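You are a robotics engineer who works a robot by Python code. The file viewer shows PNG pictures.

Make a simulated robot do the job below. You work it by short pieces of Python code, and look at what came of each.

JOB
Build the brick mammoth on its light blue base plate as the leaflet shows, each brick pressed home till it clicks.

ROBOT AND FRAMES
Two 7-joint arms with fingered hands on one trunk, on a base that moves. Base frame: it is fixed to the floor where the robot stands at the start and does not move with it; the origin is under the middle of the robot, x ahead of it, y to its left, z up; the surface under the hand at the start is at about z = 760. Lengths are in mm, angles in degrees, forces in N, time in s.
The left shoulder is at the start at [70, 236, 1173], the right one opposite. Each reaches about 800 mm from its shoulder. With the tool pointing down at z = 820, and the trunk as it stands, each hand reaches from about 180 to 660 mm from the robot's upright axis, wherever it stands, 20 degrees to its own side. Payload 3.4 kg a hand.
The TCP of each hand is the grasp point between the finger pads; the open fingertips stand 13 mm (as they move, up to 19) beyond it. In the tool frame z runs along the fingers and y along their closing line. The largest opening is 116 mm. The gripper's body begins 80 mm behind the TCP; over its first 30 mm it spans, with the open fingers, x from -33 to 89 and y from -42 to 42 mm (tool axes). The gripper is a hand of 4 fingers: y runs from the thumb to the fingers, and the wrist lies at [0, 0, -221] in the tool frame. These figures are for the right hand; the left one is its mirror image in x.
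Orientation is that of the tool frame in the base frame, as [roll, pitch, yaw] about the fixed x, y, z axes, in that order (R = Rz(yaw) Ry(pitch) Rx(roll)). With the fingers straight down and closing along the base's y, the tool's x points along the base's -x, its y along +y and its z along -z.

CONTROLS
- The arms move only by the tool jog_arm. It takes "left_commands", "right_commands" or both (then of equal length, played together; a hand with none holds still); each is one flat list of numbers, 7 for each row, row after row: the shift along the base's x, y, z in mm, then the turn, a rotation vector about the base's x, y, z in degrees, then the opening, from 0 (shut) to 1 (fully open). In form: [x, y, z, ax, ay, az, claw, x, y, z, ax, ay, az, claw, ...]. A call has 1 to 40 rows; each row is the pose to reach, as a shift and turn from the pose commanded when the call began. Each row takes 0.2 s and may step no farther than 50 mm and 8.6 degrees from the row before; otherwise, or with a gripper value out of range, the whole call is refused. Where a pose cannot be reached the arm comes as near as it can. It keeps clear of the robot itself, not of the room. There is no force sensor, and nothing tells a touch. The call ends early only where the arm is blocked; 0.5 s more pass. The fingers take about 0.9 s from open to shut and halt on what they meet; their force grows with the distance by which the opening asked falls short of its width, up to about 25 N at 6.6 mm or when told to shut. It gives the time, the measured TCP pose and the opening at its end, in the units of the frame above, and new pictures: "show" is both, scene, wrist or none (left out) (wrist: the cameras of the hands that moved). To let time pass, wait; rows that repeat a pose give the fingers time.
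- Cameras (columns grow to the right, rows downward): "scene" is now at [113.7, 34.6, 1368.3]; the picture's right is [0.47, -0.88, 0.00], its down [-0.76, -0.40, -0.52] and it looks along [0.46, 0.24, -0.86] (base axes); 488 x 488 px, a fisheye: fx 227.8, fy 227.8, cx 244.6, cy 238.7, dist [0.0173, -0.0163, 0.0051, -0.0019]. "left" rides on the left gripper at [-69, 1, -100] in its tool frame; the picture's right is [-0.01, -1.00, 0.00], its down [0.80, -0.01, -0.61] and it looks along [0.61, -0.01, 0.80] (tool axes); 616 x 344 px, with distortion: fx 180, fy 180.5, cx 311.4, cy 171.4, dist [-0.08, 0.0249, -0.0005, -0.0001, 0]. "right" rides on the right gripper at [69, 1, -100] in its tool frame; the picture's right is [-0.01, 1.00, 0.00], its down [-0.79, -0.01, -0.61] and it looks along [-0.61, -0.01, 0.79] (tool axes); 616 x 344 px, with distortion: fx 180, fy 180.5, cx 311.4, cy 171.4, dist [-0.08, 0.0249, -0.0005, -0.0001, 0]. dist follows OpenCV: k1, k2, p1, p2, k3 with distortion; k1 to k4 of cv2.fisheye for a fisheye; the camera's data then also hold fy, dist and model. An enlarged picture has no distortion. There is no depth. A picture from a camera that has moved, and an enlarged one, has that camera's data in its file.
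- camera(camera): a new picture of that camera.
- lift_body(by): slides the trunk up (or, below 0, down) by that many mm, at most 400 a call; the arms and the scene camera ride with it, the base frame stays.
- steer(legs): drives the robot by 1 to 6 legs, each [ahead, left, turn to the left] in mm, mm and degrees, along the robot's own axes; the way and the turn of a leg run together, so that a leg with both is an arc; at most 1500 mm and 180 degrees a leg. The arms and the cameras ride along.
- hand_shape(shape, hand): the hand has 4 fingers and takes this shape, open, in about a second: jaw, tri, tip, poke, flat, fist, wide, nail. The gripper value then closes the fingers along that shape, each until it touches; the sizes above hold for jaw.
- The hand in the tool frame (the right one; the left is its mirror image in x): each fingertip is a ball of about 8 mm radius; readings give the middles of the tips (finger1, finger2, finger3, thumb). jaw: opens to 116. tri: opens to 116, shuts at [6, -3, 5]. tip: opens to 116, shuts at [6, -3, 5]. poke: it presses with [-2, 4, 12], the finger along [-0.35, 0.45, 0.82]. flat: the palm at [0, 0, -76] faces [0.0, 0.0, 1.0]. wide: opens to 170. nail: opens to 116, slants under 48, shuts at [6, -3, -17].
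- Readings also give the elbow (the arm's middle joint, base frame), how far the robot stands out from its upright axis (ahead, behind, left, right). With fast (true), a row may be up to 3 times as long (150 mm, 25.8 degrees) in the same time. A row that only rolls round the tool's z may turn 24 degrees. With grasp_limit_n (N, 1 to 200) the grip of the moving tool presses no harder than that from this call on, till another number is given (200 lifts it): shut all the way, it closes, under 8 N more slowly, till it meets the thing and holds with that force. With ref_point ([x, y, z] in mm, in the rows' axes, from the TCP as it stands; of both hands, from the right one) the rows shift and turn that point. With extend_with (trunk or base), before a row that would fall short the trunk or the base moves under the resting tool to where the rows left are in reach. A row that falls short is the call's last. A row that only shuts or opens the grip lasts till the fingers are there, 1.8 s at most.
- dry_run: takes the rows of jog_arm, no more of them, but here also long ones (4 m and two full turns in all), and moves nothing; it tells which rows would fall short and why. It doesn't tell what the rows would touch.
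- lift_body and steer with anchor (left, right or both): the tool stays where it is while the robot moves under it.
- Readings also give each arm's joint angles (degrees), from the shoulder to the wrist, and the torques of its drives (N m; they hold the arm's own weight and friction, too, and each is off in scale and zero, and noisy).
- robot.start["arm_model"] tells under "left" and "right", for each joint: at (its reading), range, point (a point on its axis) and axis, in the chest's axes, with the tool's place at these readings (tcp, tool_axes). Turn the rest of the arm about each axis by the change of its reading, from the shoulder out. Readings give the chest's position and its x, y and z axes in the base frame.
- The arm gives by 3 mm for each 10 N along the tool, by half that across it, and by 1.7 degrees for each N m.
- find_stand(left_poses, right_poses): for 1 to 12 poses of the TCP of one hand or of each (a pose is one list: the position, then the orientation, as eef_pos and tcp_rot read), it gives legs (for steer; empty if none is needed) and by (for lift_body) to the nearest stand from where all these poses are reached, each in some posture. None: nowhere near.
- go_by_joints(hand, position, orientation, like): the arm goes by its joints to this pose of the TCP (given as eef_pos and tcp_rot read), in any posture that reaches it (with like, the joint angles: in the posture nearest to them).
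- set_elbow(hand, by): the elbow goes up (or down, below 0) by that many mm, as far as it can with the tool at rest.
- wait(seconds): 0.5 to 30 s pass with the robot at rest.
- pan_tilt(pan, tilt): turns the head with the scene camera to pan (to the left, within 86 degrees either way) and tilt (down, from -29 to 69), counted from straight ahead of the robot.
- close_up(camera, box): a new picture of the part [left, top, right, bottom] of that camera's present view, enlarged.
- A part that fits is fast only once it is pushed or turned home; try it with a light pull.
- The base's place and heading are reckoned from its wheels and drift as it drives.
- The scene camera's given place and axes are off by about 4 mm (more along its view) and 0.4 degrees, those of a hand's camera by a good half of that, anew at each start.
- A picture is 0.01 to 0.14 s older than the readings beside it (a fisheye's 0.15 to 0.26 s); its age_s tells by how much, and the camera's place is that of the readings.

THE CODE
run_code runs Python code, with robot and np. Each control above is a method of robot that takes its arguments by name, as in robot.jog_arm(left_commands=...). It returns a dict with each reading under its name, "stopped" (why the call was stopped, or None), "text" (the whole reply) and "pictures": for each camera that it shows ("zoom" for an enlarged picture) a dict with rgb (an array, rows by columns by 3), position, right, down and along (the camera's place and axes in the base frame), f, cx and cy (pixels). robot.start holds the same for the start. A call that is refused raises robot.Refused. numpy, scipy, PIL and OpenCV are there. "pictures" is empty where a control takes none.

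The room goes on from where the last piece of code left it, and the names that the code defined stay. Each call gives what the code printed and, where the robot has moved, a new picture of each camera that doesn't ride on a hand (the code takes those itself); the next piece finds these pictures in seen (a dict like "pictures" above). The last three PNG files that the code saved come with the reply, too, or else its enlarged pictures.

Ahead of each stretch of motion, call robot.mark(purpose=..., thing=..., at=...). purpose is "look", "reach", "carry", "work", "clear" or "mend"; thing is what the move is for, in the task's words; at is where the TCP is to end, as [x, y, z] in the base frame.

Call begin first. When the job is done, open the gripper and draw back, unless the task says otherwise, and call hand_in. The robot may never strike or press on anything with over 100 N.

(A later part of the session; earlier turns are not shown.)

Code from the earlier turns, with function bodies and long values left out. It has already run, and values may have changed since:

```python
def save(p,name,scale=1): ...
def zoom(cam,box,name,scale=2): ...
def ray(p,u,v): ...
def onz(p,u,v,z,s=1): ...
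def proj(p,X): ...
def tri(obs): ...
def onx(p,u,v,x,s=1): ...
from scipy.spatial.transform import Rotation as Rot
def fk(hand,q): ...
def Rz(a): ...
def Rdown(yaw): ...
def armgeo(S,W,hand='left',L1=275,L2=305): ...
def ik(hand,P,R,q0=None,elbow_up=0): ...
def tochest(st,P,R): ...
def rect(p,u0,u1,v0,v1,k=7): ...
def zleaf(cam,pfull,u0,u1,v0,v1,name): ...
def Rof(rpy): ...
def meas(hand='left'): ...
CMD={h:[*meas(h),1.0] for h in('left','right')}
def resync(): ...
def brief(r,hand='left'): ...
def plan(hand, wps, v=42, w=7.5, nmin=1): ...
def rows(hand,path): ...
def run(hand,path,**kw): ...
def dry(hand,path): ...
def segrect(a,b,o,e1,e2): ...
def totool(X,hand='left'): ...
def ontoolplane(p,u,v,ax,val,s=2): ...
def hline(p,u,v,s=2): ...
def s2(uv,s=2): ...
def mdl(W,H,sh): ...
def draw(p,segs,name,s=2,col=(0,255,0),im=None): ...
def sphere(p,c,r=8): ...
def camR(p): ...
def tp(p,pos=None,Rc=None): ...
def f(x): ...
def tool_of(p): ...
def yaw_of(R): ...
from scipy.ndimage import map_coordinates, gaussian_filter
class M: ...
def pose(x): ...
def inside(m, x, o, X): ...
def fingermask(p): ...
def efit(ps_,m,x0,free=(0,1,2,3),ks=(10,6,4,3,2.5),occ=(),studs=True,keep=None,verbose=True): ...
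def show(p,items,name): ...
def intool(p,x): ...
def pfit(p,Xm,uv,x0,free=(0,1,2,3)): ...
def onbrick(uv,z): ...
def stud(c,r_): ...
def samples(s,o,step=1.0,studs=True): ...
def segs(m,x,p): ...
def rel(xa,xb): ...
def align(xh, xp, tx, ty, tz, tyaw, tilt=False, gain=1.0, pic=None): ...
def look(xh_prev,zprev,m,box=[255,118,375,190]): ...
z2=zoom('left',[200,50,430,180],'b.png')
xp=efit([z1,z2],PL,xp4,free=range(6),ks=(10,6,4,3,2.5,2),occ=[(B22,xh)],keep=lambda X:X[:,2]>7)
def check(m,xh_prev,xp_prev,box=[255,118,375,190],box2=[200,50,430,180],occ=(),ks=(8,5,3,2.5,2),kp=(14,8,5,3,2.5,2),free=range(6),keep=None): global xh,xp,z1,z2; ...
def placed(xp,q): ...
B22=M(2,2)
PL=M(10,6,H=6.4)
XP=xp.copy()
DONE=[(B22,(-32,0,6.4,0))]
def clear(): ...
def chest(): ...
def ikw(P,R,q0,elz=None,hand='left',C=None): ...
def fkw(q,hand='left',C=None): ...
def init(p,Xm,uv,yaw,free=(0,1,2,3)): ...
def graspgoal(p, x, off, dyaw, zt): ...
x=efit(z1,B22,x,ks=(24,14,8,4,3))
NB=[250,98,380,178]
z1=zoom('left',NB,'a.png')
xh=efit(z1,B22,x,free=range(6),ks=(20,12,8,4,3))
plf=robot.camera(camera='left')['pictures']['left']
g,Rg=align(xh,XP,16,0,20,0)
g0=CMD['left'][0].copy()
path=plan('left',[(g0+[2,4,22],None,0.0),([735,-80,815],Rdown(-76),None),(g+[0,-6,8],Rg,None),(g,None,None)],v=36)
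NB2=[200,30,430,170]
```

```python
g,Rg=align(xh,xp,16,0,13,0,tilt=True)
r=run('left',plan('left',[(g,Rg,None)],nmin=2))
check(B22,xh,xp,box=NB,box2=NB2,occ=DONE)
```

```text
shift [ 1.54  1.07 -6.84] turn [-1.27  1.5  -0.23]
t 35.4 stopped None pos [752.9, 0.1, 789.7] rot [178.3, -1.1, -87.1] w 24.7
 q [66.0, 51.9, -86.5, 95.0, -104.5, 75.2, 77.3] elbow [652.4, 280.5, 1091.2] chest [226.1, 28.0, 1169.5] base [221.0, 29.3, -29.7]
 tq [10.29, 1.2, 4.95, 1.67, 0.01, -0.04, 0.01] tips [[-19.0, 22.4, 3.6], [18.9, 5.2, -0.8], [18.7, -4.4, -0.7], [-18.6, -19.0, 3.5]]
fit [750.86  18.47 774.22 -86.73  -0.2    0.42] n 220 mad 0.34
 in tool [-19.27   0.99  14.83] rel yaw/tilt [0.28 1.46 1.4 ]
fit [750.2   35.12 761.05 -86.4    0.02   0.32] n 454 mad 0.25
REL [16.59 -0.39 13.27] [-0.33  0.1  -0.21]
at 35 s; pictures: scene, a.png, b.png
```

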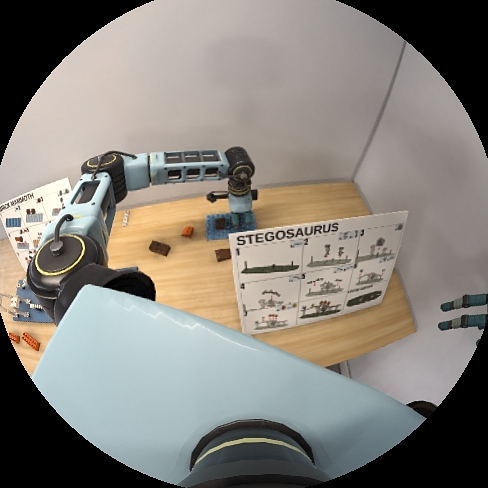

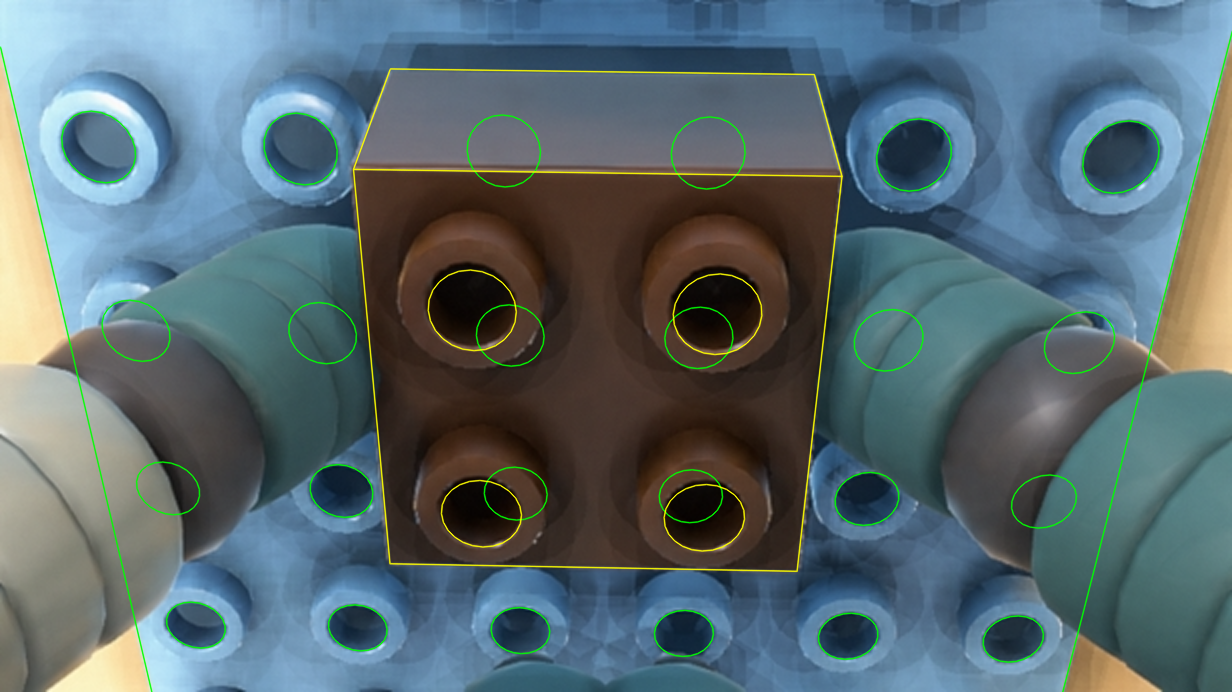

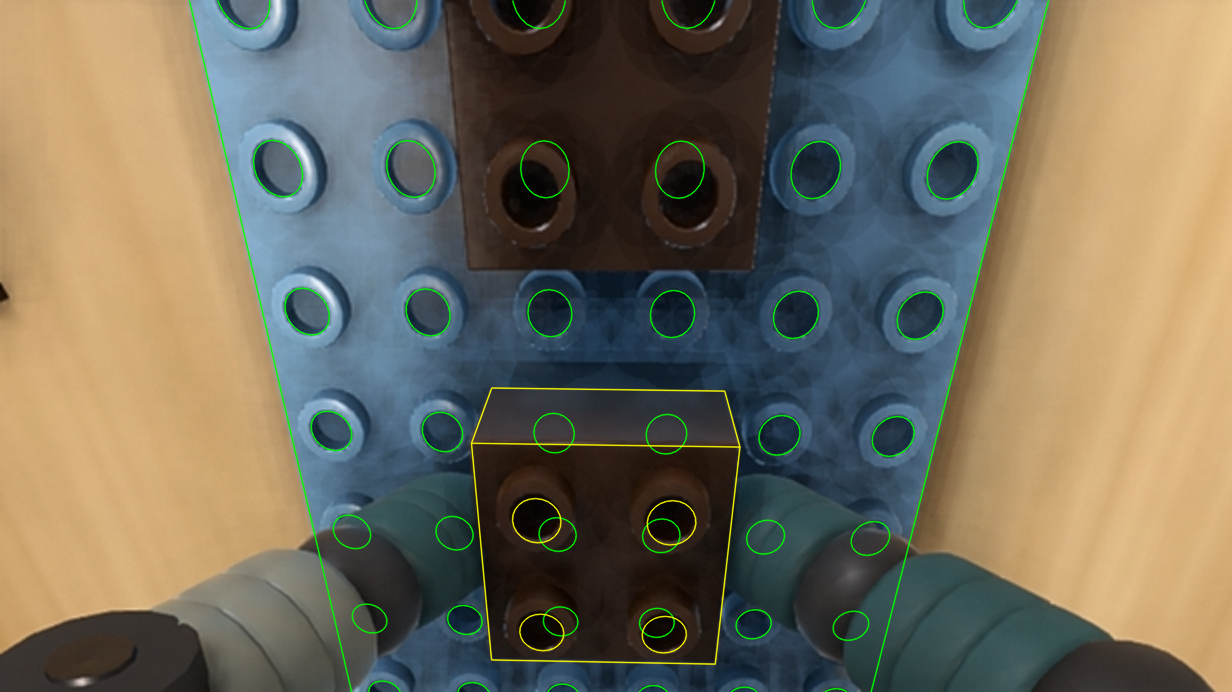

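```python
def press(tx,ty,tz,tyaw,over=9,tilt=False):
    global SEAT
    g,Rg=align(xh,xp,tx,ty,tz,tyaw,tilt=tilt);SEAT=g.copy()
    hz=rel(xh,xp)[0][2]-tz
    ds=[max(hz-0.8,5.3),3,0]+list(-np.linspace(0,over,int(np.ceil(over/3.3))+1)[1:])
    r=run('left',[(g+[0,0,d],Rg,CMD['left'][2]) for d in ds]);print('cmd',CMD['left'][0],'seat',SEAT)
robot.mark(purpose='work',thing='second brown 2x2 brick (front leg)',at=[752,1,782])
press(16,0,6.4,0)
check(B22,xh,xp,box=NB,box2=NB2,occ=DONE)
```

```text
shift [ 0.46  0.67 -6.86] turn [0.   0.   0.33]
t 36.9 stopped None pos [753.0, 1.0, 783.1] rot [178.7, -0.6, -86.4] w 25.3
 q [65.3, 51.1, -86.8, 93.6, -105.1, 74.8, 77.5] elbow [652.2, 277.6, 1092.2] chest [221.9, 27.1, 1168.8] base [221.0, 29.3, -29.7]
 tq [2.75, 0.27, -1.42, 0.35, 0.18, -0.26, -0.02] tips [[-19.1, 20.5, 3.5], [18.9, 5.2, -0.8], [18.7, -4.4, -0.7], [-18.6, -19.0, 3.5]]
cmd [752.33   1.41 774.08] seat [752.33   1.41 783.08]
fit [752.01  16.99 769.69 -86.36   0.84  -3.2 ] n 229 mad 0.24
 in tool [-18.32   0.83  13.59] rel yaw/tilt [ 0.13 -2.55  2.22]
fit [750.88  33.23 761.72 -86.4   -0.02   0.23] n 427 mad 0.26
REL [16.25  0.1   8.03] [ 0.09 -3.42  0.86]
at 37 s; pictures: scene, a.png, b.png
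```

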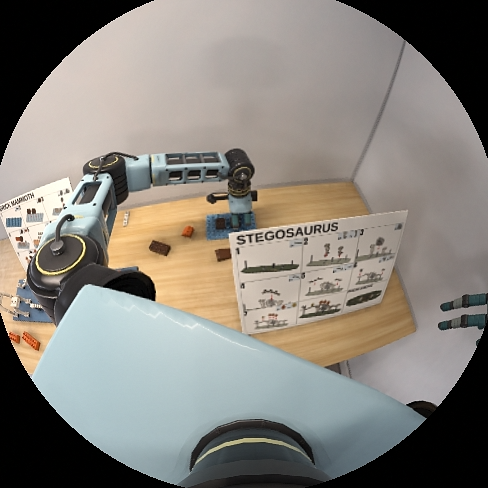

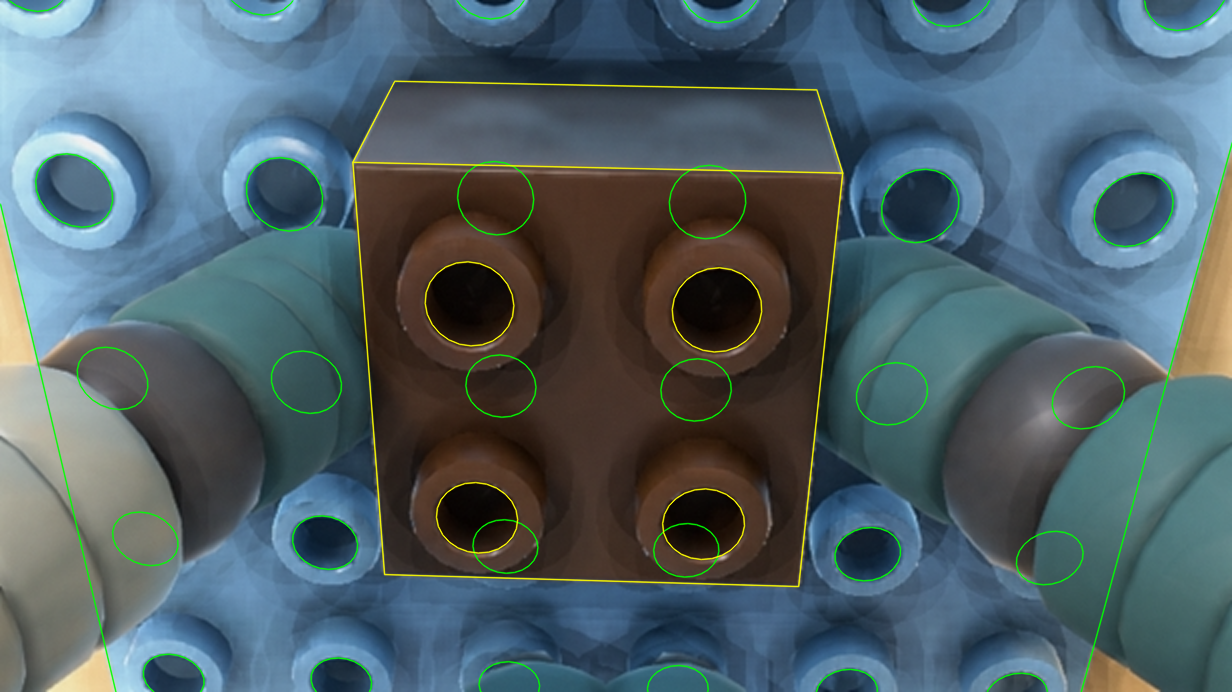

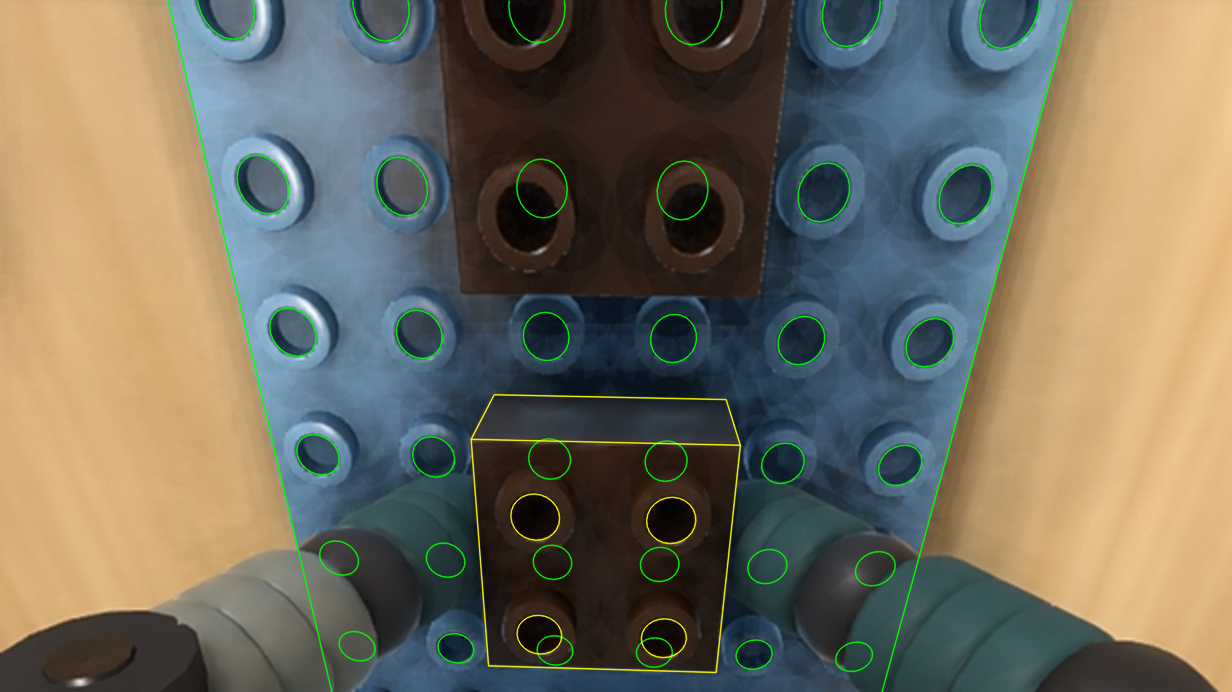

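```python
g,Rg,_=CMD['left'];u=pose(xp)[1][:,0]*[1,1,0]
r=run('left',[(g+u*1.2,Rg,0.),(g+u*1.2-[0,0,3],Rg,0.)])
check(B22,xh,xp,box=NB,box2=NB2,occ=DONE)
```

```text
t 37.7 stopped None pos [752.5, 1.5, 783.8] rot [178.8, -0.4, -86.6] w 25.3
 q [65.4, 50.6, -86.8, 93.0, -105.2, 75.1, 77.2] elbow [654.6, 279.0, 1091.9] chest [221.1, 28.4, 1169.5] base [221.0, 29.3, -29.6]
 tq [0.37, -1.52, -2.72, 0.59, 0.45, -1.3, 0.04] tips [[-20.2, 21.7, 3.6], [18.9, 5.2, -0.8], [18.7, -4.4, -0.7], [-18.6, -19.0, 3.5]]
fit [750.71  16.99 768.99 -86.36   0.95  -2.56] n 230 mad 0.25
 in tool [-18.81   0.92  13.54] rel yaw/tilt [ 0.41 -2.18  2.4 ]
fit [749.53  33.18 761.09 -86.47  -0.13   0.22] n 415 mad 0.26
REL [16.2   0.16  7.97] [ 0.15 -2.78  1.08]
at 38 s; pictures: scene, a.png, b.png
```

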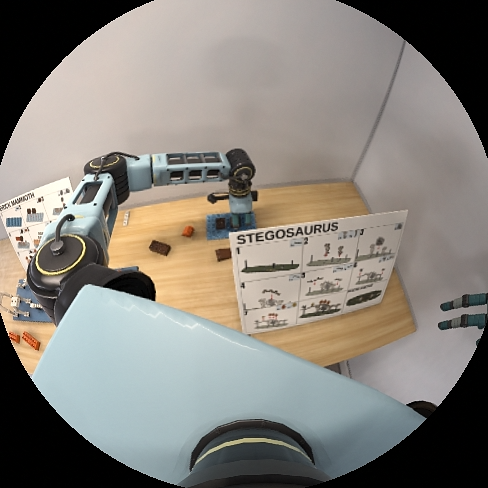

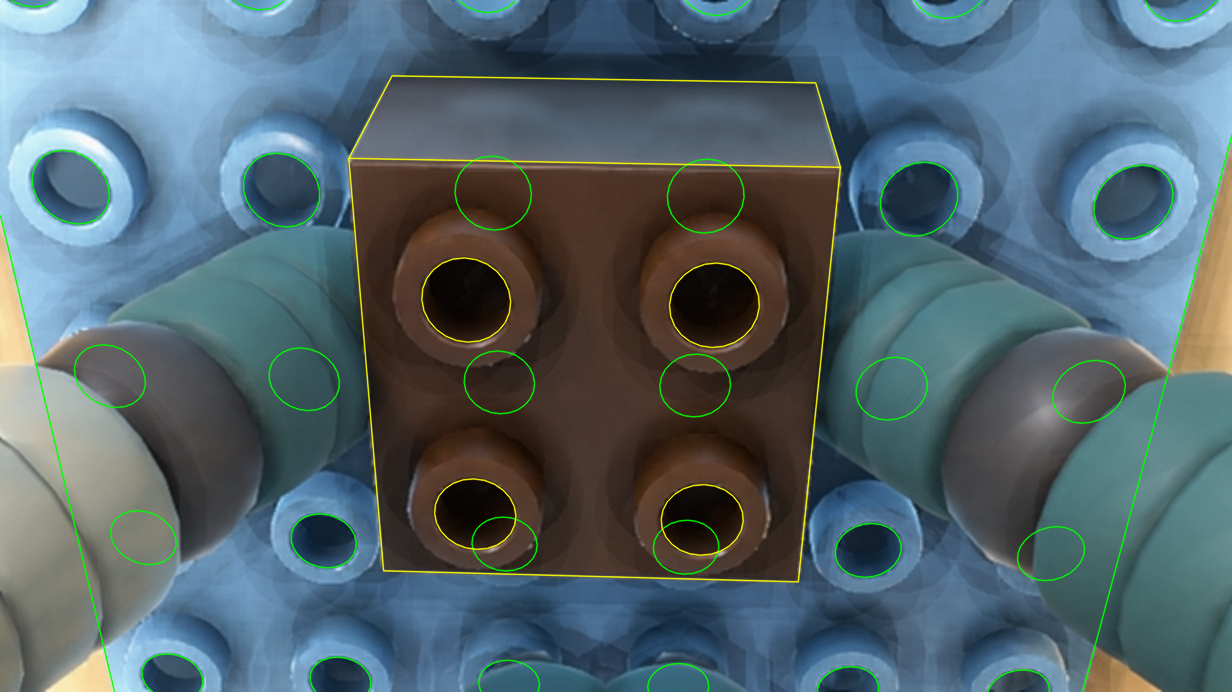

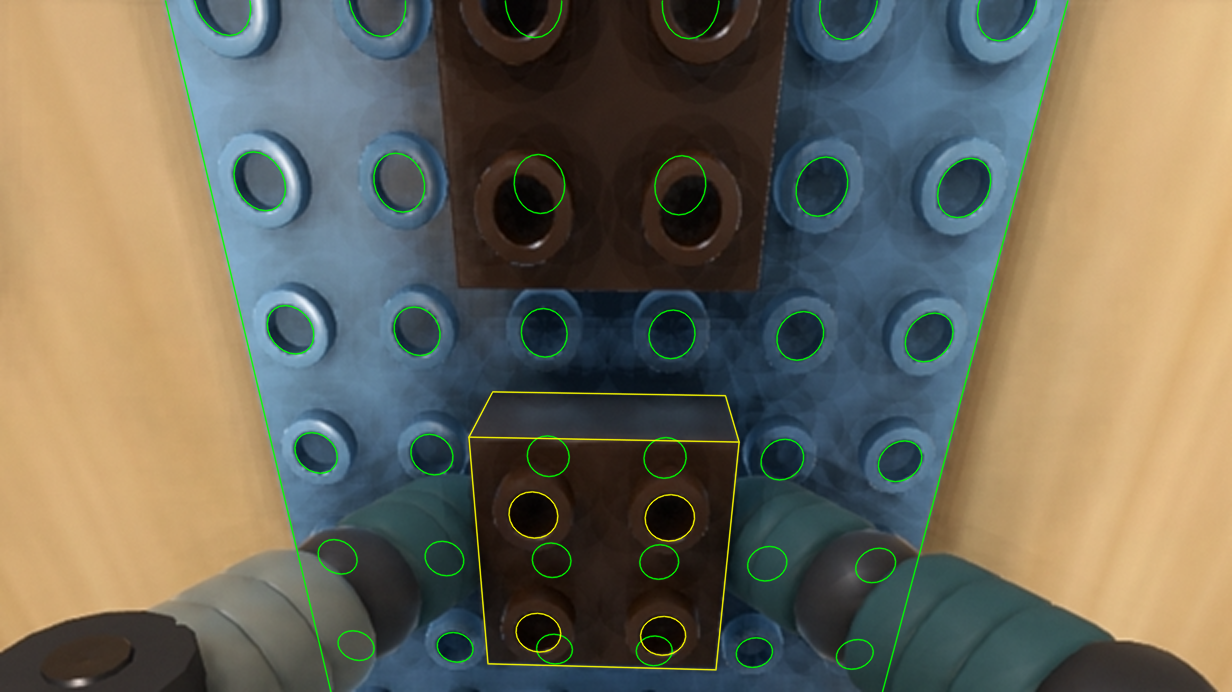

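```python
robot.mark(purpose='mend',thing='second brown 2x2 brick (front leg)',at=[752,1,788])
Rg=CMD['left'][1];s=SEAT+u*0.3
r=run('left',[(s+[0,0,-4],Rg,0.),(s+[0,0,0.7],Rg,0.),(s+[0,0,0.7],Rg,0.33),(s+[0,0,4.6],Rg,0.33),(s+[0,0,4.6],Rg,0.0)])
xh[2]-=0
z1=zoom('left',NB,'a.png')
check(B22,xh,xp,box=NB,box2=NB2,occ=DONE,ks=(20,12,8,5,3,2.5,2))
```

```text
t 40.2 stopped None pos [751.4, 1.1, 789.1] rot [178.2, -1.1, -86.5] w 22.8
 q [65.6, 52.1, -86.2, 95.1, -104.6, 75.2, 77.6] elbow [655.5, 281.3, 1092.6] chest [226.5, 27.1, 1169.2] base [221.0, 29.3, -29.7]
 tq [10.94, 1.21, 4.91, 1.3, -0.07, -0.07, 0.04] tips [[-19.1, 25.2, 5.0], [18.4, 11.1, 5.3], [18.5, -11.6, 5.0], [-17.6, -22.6, 5.5]]
fit [750.71  19.36 768.07 -86.1    1.08  -2.38] n 238 mad 0.25
 in tool [-18.97   0.94  18.55] rel yaw/tilt [ 0.5  -1.37  2.85]
fit [749.47  35.55 760.2  -86.25   0.03   0.29] n 452 mad 0.25
REL [16.19  0.19  7.95] [ 0.2  -2.66  1.06]
at 41 s; pictures: scene, a.png, b.png
```

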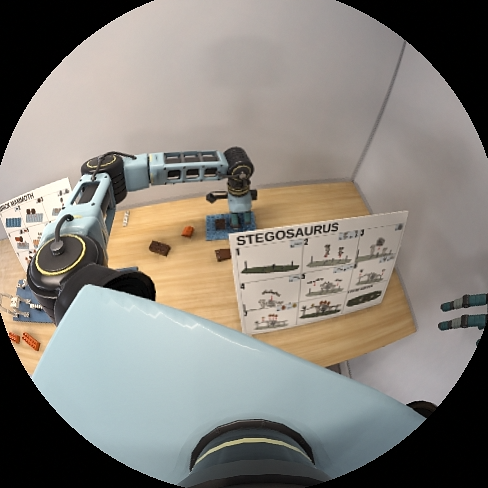

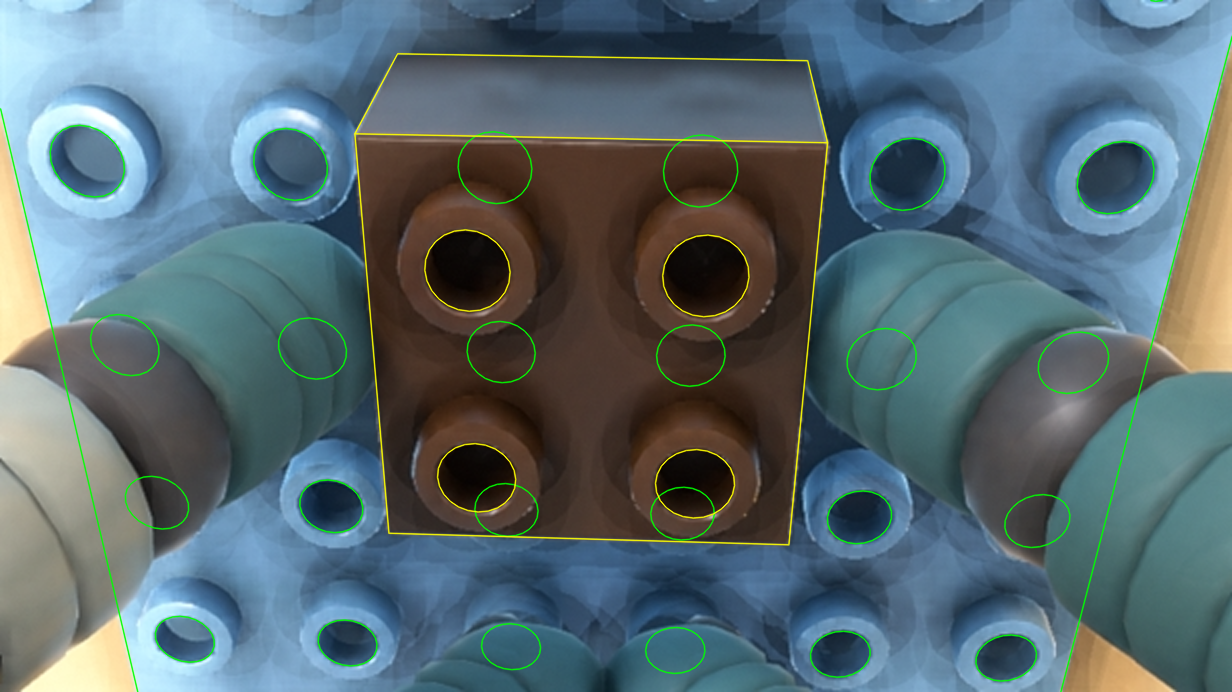

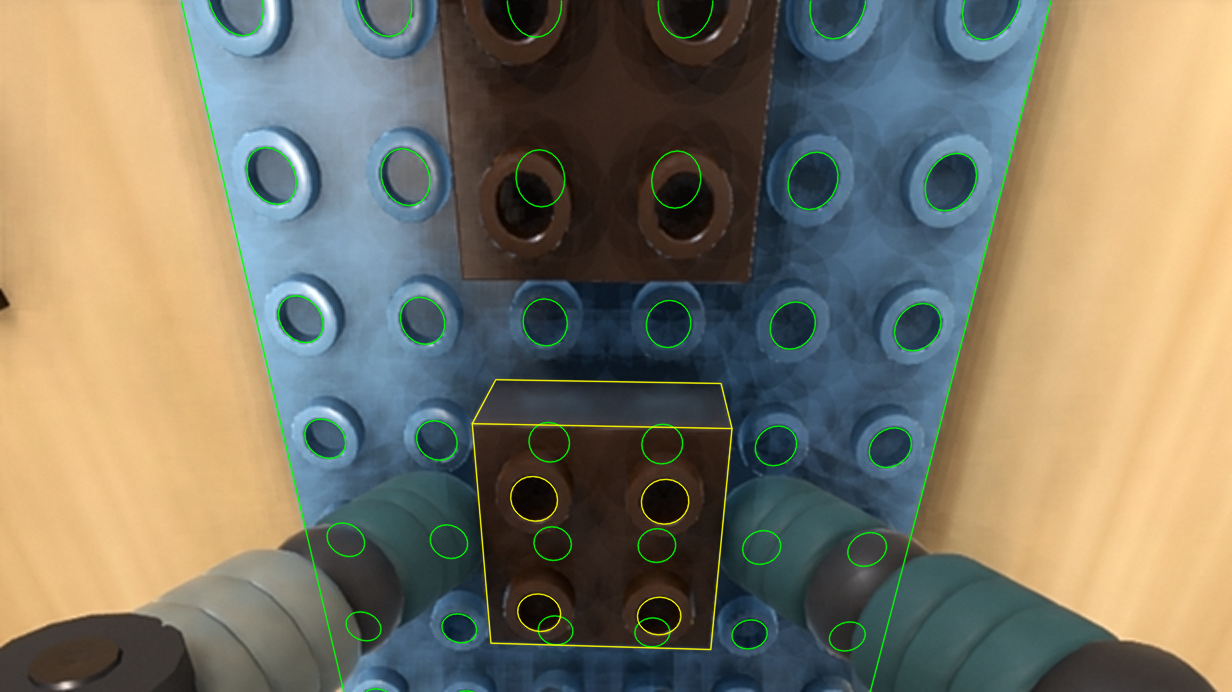

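```python
check(B22,xh,xp,box=NB,box2=NB2,occ=DONE)
```

```text
fit [750.71  19.36 768.07 -86.11   1.07  -2.39] n 238 mad 0.25
 in tool [-18.97   0.94  18.55] rel yaw/tilt [ 0.5  -1.38  2.84]
fit [749.46  35.56 760.2  -86.25   0.03   0.28] n 457 mad 0.25
REL [16.2   0.19  7.95] [ 0.2  -2.67  1.05]
at 41 s; pictures: a.png, b.png
```

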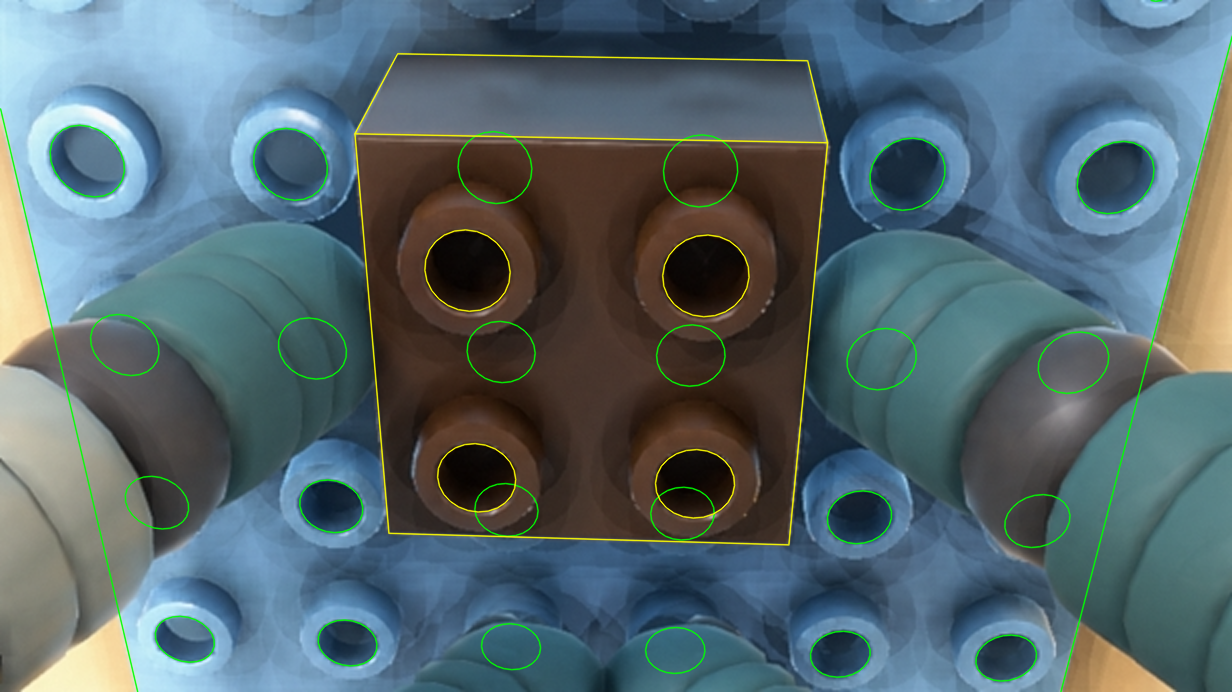

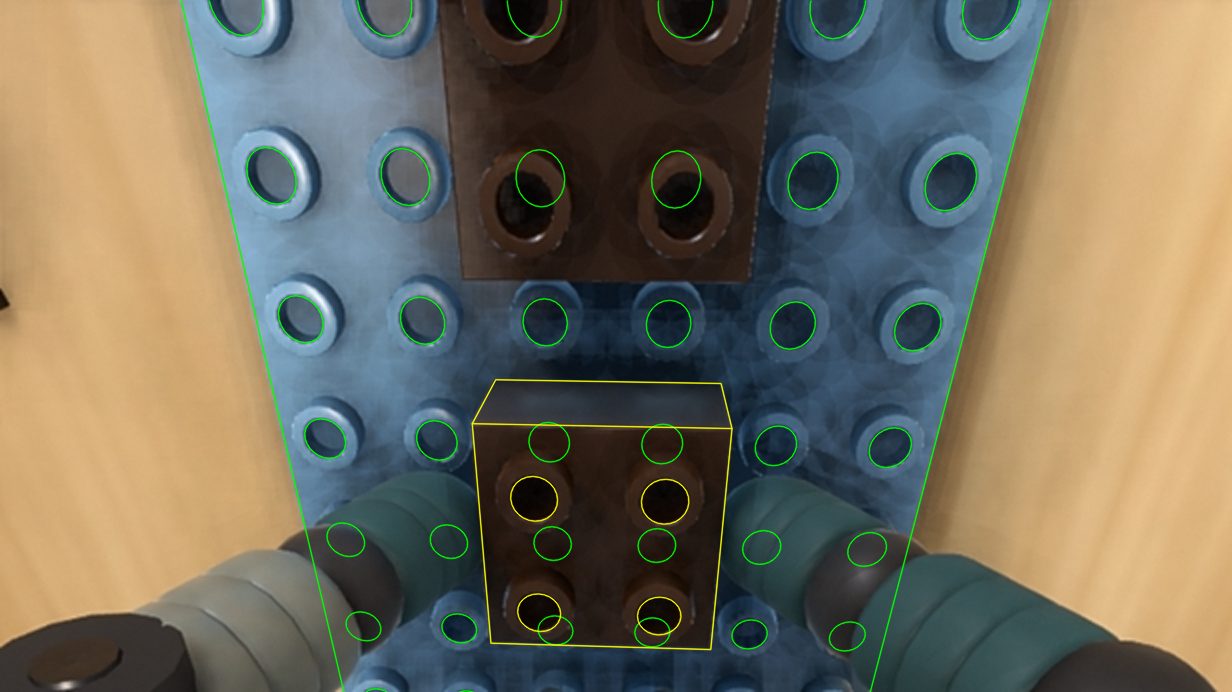

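```python
robot.mark(purpose='work',thing='second brown 2x2 brick (front leg)',at=[752,1,786])
g,Rg,_=CMD['left'];g=g.copy();SEAT=g-[0,0,1.6]+u*0.4
r=run('left',[(g,Rg,0.),(g,Rg,0.)]+[(SEAT-[0,0,d],Rg,0.) for d in (0,3,6,8.5)])
check(B22,xh,xp,box=NB,box2=NB2,occ=DONE)
```

```text
t 42.2 stopped None pos [752.2, 0.0, 785.2] rot [178.3, -0.8, -86.5] w 18.8
 q [65.3, 51.1, -86.3, 93.5, -104.7, 75.1, 77.1] elbow [652.3, 278.0, 1089.1] chest [223.8, 28.0, 1168.4] base [221.0, 29.3, -29.6]
 tq [5.71, 0.13, 1.41, 0.27, -0.26, -0.86, -0.05] tips [[-19.1, 22.9, 4.2], [19.7, 4.7, 4.2], [19.4, -4.8, 3.0], [-18.4, -17.4, 2.8]]
fit [750.92  17.85 767.26 -86.3    1.32  -0.09] n 227 mad 0.26
 in tool [-19.66   1.43  16.54] rel yaw/tilt [0.17 0.67 3.11]
fit [749.7   34.06 760.62 -86.35  -0.14   0.23] n 444 mad 0.25
REL [16.23  0.17  6.71] [ 0.07 -0.32  1.46]
at 42 s; pictures: scene, a.png, b.png
```

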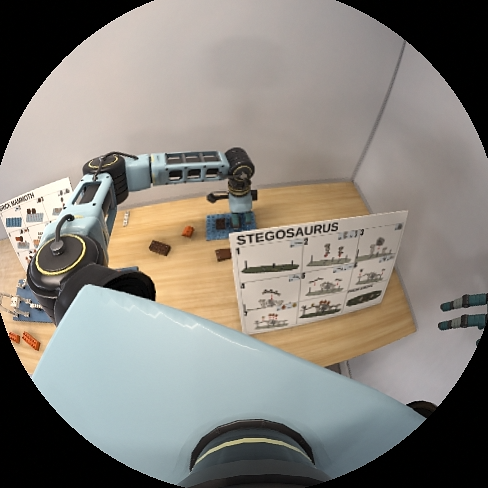

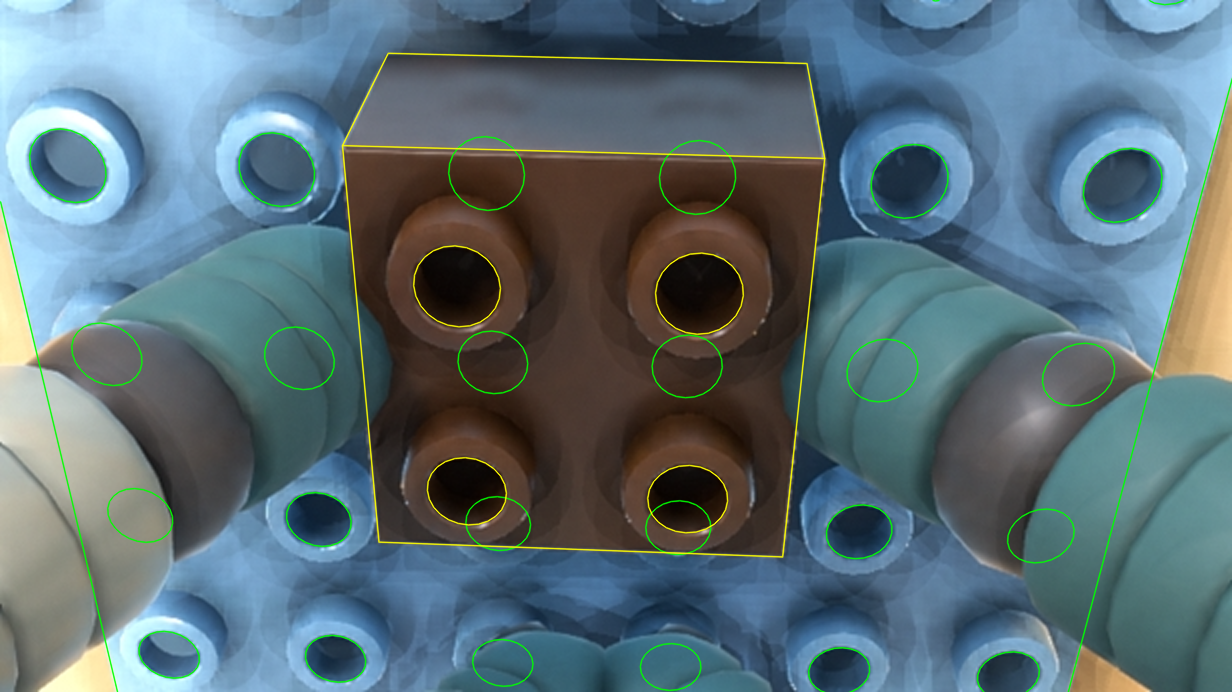

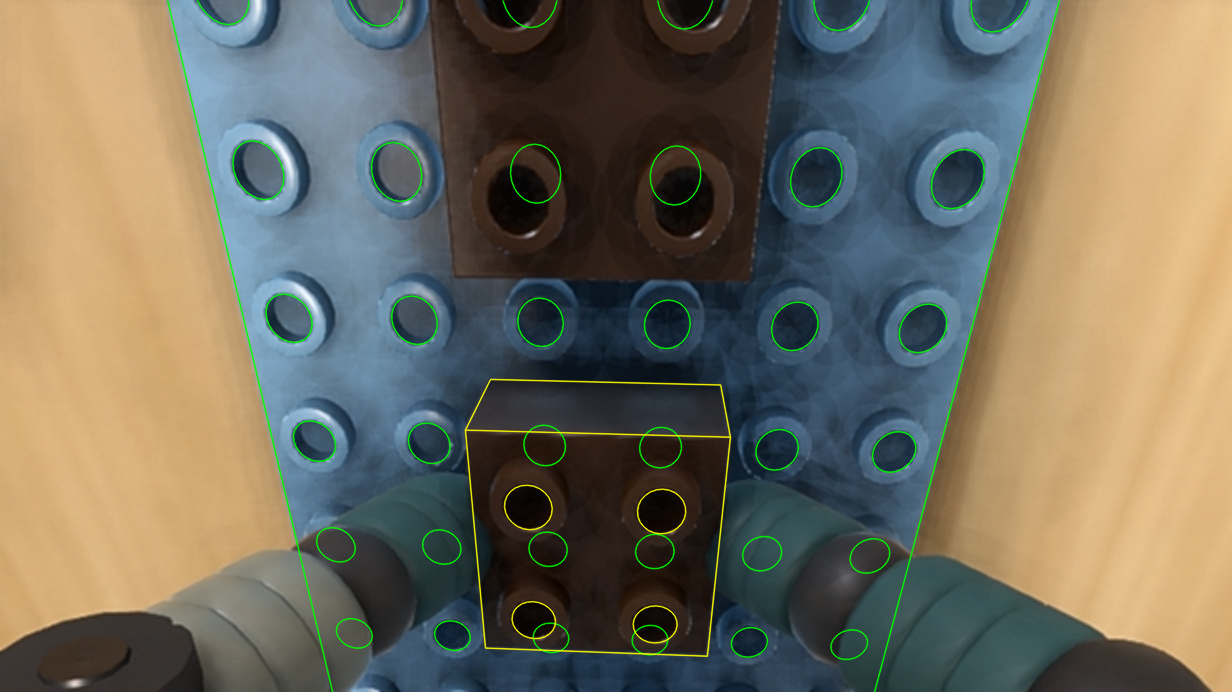

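```python
v=pose(xp)[1][:,1]*[1,1,0]
g,Rg=align(xh,xp,16.2,0.17,6.71,0,tilt=True)
g=g+v*0.8
r=run('left',[(g-[0,0,1],Rg,0.),(g-[0,0,3.5],Rg,0.)])
check(B22,xh,xp,box=NB,box2=NB2,occ=DONE)
```

```text
shift [ 0.41 -0.04 -0.17] turn [ 0.22  1.48 -0.06]
t 43.1 stopped None pos [753.1, 1.2, 784.0] rot [177.1, -0.6, -86.5] w 19.0
 q [65.2, 50.4, -86.1, 91.6, -103.3, 75.5, 75.7] elbow [653.7, 273.3, 1087.5] chest [220.8, 27.3, 1168.4] base [221.0, 29.3, -29.7]
 tq [3.92, 0.49, -0.67, 0.46, -0.64, -1.13, 0.02] tips [[-19.6, 23.1, 3.1], [19.7, 4.7, 4.2], [19.4, -4.8, 3.0], [-18.4, -17.4, 2.8]]
fit [752.37  17.64 765.39 -86.26   0.25  -0.07] n 225 mad 0.25
 in tool [-19.59   1.78  15.77] rel yaw/tilt [0.23 0.46 3.06]
fit [751.15  33.81 759.08 -86.41   0.01   0.23] n 439 mad 0.25
REL [16.19  0.21  6.38] [ 0.16 -0.29  0.23]
at 43 s; pictures: scene, a.png, b.png
```

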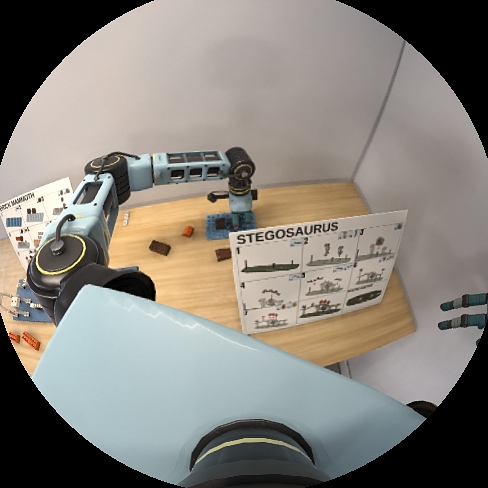

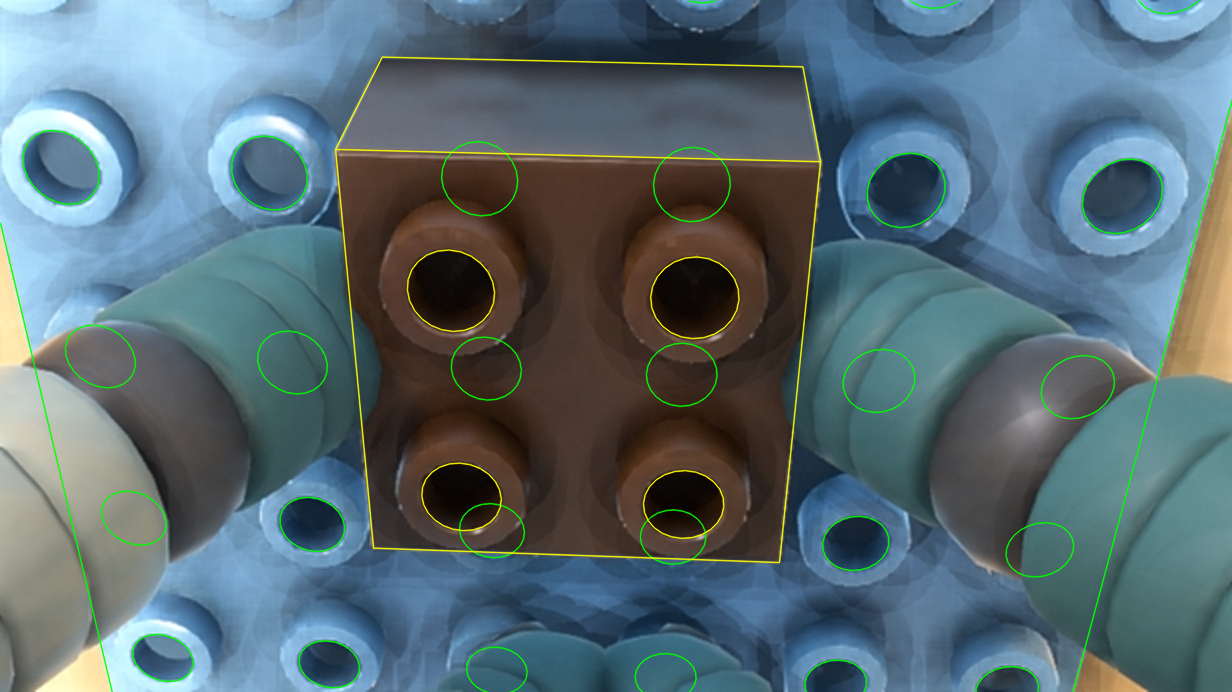

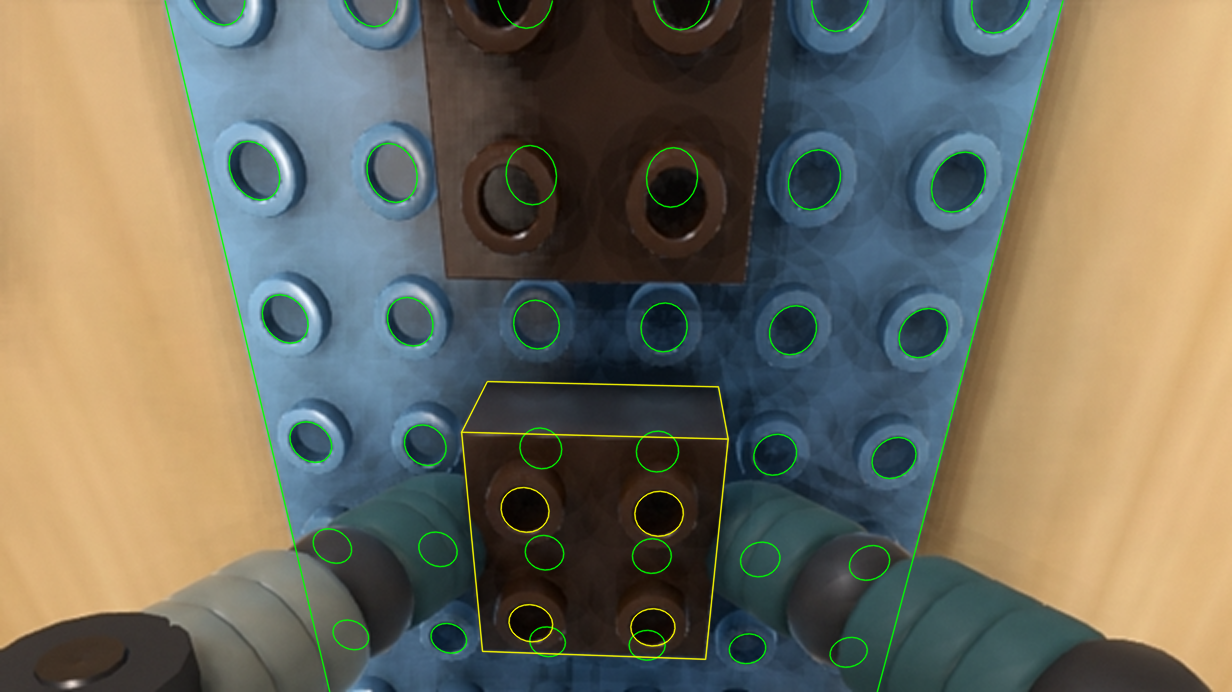

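```python
def pull(zfree,up=2.5,lat=np.zeros(3)):
    g,Rg,c=CMD['left'];g=g.copy();top=np.r_[g[:2],zfree+up]+lat
    global REST
    REST=np.r_[top[:2],zfree-0.3]
    return run('left',[(g+(top-g)*t,Rg,c) for t in(.5,.85,1)])
r=pull(784.8,lat=-v*0.5)
check(B22,xh,xp,box=NB,box2=NB2,occ=DONE)
```

```text
t 44.2 stopped None pos [752.9, 0.6, 788.2] rot [177.0, -0.7, -86.5] w 18.8
 q [65.5, 51.1, -85.7, 93.1, -103.2, 76.0, 76.3] elbow [651.3, 277.0, 1093.4] chest [225.3, 27.2, 1168.7] base [221.1, 29.3, -29.7]
 tq [11.32, 1.07, 4.97, 1.33, 0.04, -0.02, -0.02] tips [[-19.6, 23.1, 3.1], [19.7, 4.7, 4.2], [19.4, -4.8, 3.0], [-18.4, -17.4, 2.8]]
fit [751.41  17.63 769.69 -86.34   0.51  -1.56] n 226 mad 0.25
 in tool [-19.14   1.42  17.11] rel yaw/tilt [ 0.22 -0.77  3.5 ]
fit [750.95  33.31 760.92 -86.28   3.07  -1.51] n 422 mad 0.46
REL [15.9  -0.11  8.38] [-0.06 -0.05 -2.56]
at 44 s; pictures: scene, a.png, b.png
```

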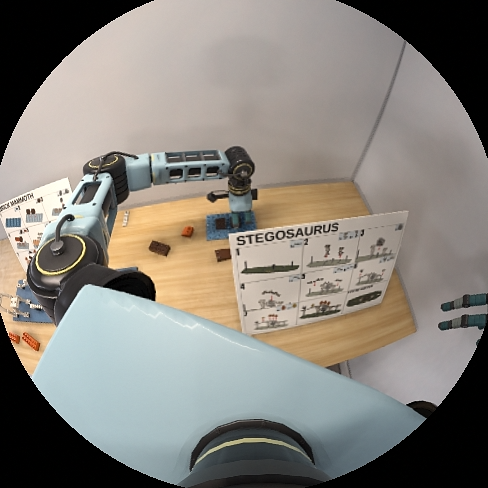

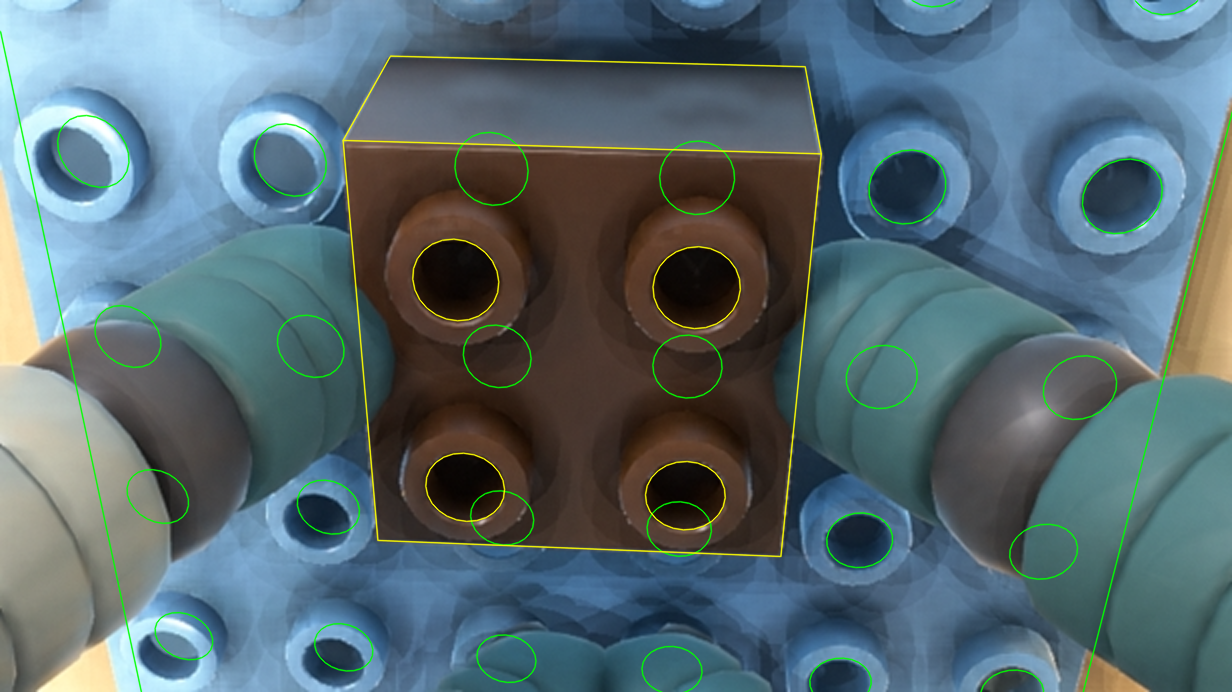

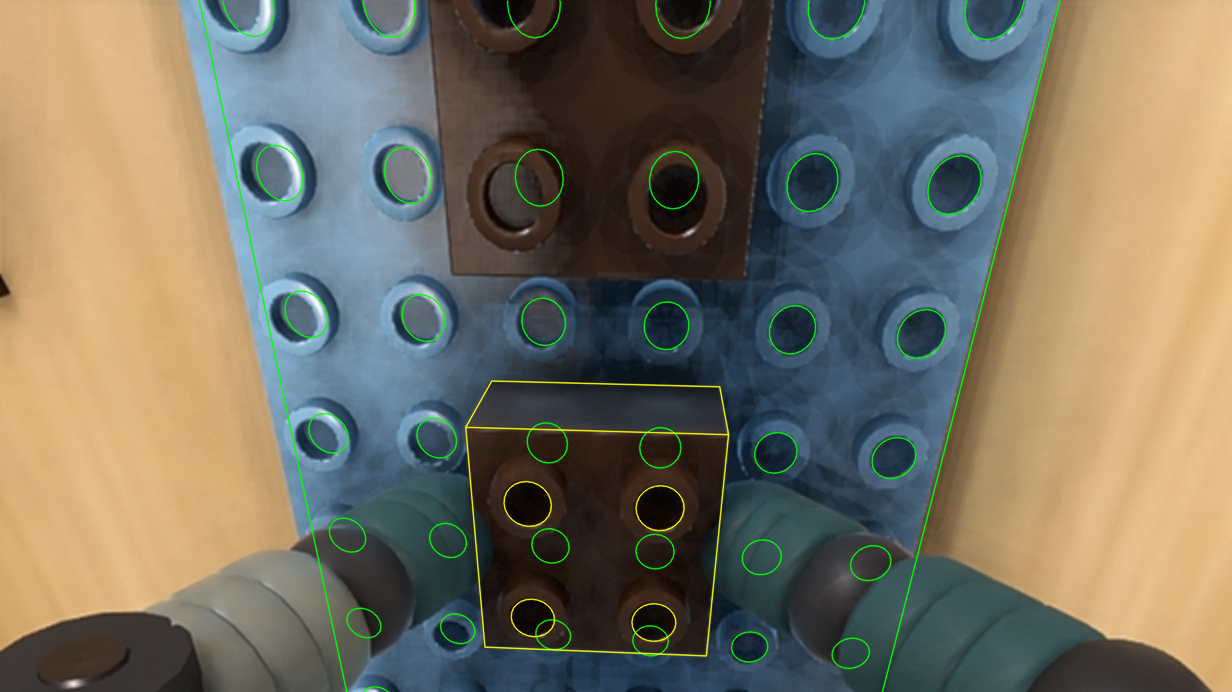

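```python
def score(ps_,m,x,occ=(),keep=None,studs=True):
    if isinstance(ps_,dict): ps_=[ps_]
    t,R=pose(x);out=[]
    for p in ps_:
        im=gaussian_filter(np.log(p['rgb'].astype(float)+25),(0.8,0.8,0));mk=fingermask(p)
        o=np.array(p['position']);X,T=m.samples((o-t)@R,studs=studs);Xw=X@R.T+t
        uv=proj(p,Xw);tt=proj(p,Xw+0.1*T@R.T)-uv;tt/=np.linalg.norm(tt,axis=1,keepdims=True)+1e-9;n=np.stack([-tt[:,1],tt[:,0]],1)
        H,W=im.shape[:2];ok=(uv[:,0]>3)&(uv[:,0]<W-4)&(uv[:,1]>3)&(uv[:,1]<H-4)
        ok&=~mk[np.clip(uv[:,1].astype(int),0,H-1),np.clip(uv[:,0].astype(int),0,W-1)]
        for mo,xo in occ: ok&=~inside(mo,xo,o,Xw)
        if keep is not None: ok&=keep(X)
        a=uv[ok]+n[ok]*.8;b=uv[ok]-n[ok]*.8
        g=np.linalg.norm(np.stack([map_coordinates(im[...,c],[a[:,1],a[:,0]],order=1)-map_coordinates(im[...,c],[b[:,1],b[:,0]],order=1) for c in range(3)],1),axis=1)
        out.append(np.clip(g/.2,0,1))
    return np.concatenate(out).mean()
def unplace(xh,q):
    t,R=pose(xh);R2=R@Rz(-q[3]);yaw=yaw_of(R2);e=Rot.from_matrix(Rz(-yaw)@R2).as_euler('xyz',degrees=True)
    return np.r_[t-R2@np.array(q[:3],float),yaw+e[2],e[0],e[1]]
kst=lambda X:X[:,2]>7
def fitplate(pics,guesses,held=None):
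    best=None
    for g in guesses:
        oc=([held] if held else [])+[(mm,placed(g,q)) for mm,q in DONE]
        for ks in((14,8,5,3,2.5,2),(5,3,2.5,2)):
            x=efit(pics,PL,g,free=(0,1,2,3),ks=ks[:-2],occ=oc,keep=kst,verbose=False)
            x=efit(pics,PL,x,free=range(6),ks=(4,3,2.5,2),occ=oc,keep=kst,verbose=False)
            sc=score(pics,PL,x,oc,kst)
            if best is None or sc>best[0]: best=(sc,x)
    print('plate',best[1],'score %.2f'%best[0]);return best[1]
def check(m,q=None,box=None,box2=None,ks=(8,5,3,2.5,2),keep=None,free=range(6)):
    global z1,z2,xh,xp
    zo=z1;z1,x0=look(xh,zo,m,box or NB);z2=zoom('left',box2 or NB2,'b.png')
    c=[efit(z1,m,g,free=free,ks=k,keep=keep,verbose=False) for g,k in((x0,ks),(x0,(20,12)+ks),(xh,(20,12)+ks))]
    sc=[score(z1,m,x,keep=keep) for x in c];xh=c[int(np.argmax(sc))];print('part',xh,'score',np.array(sc));intool(z1,xh)
    flat=xp.copy();flat[2]=760.3;flat[4:]=0
    gs=[xp,flat]+([unplace(xh,q)] if q is not None else [])
    xp=fitplate([z1,z2],gs,(m,xh))
    it=[(PL,xp),(m,xh)]
    show(z1,it,'a.png');show(z2,it,'b.png');print('REL',*rel(xh,xp))
check(B22,(16,0,6.4,0))
```

```text
part [751.41  17.67 769.72 -86.31   0.53  -1.5 ] score [0.94 0.94 0.94]
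 in tool [-19.18   1.41  17.08] rel yaw/tilt [ 0.25 -0.71  3.52]
plate [750.24  33.61 762.9  -86.5    0.23  -1.27] score 0.81
REL [16.13  0.23  6.46] [ 0.19 -0.23  0.3 ]
at 44 s; pictures: a.png, b.png
```

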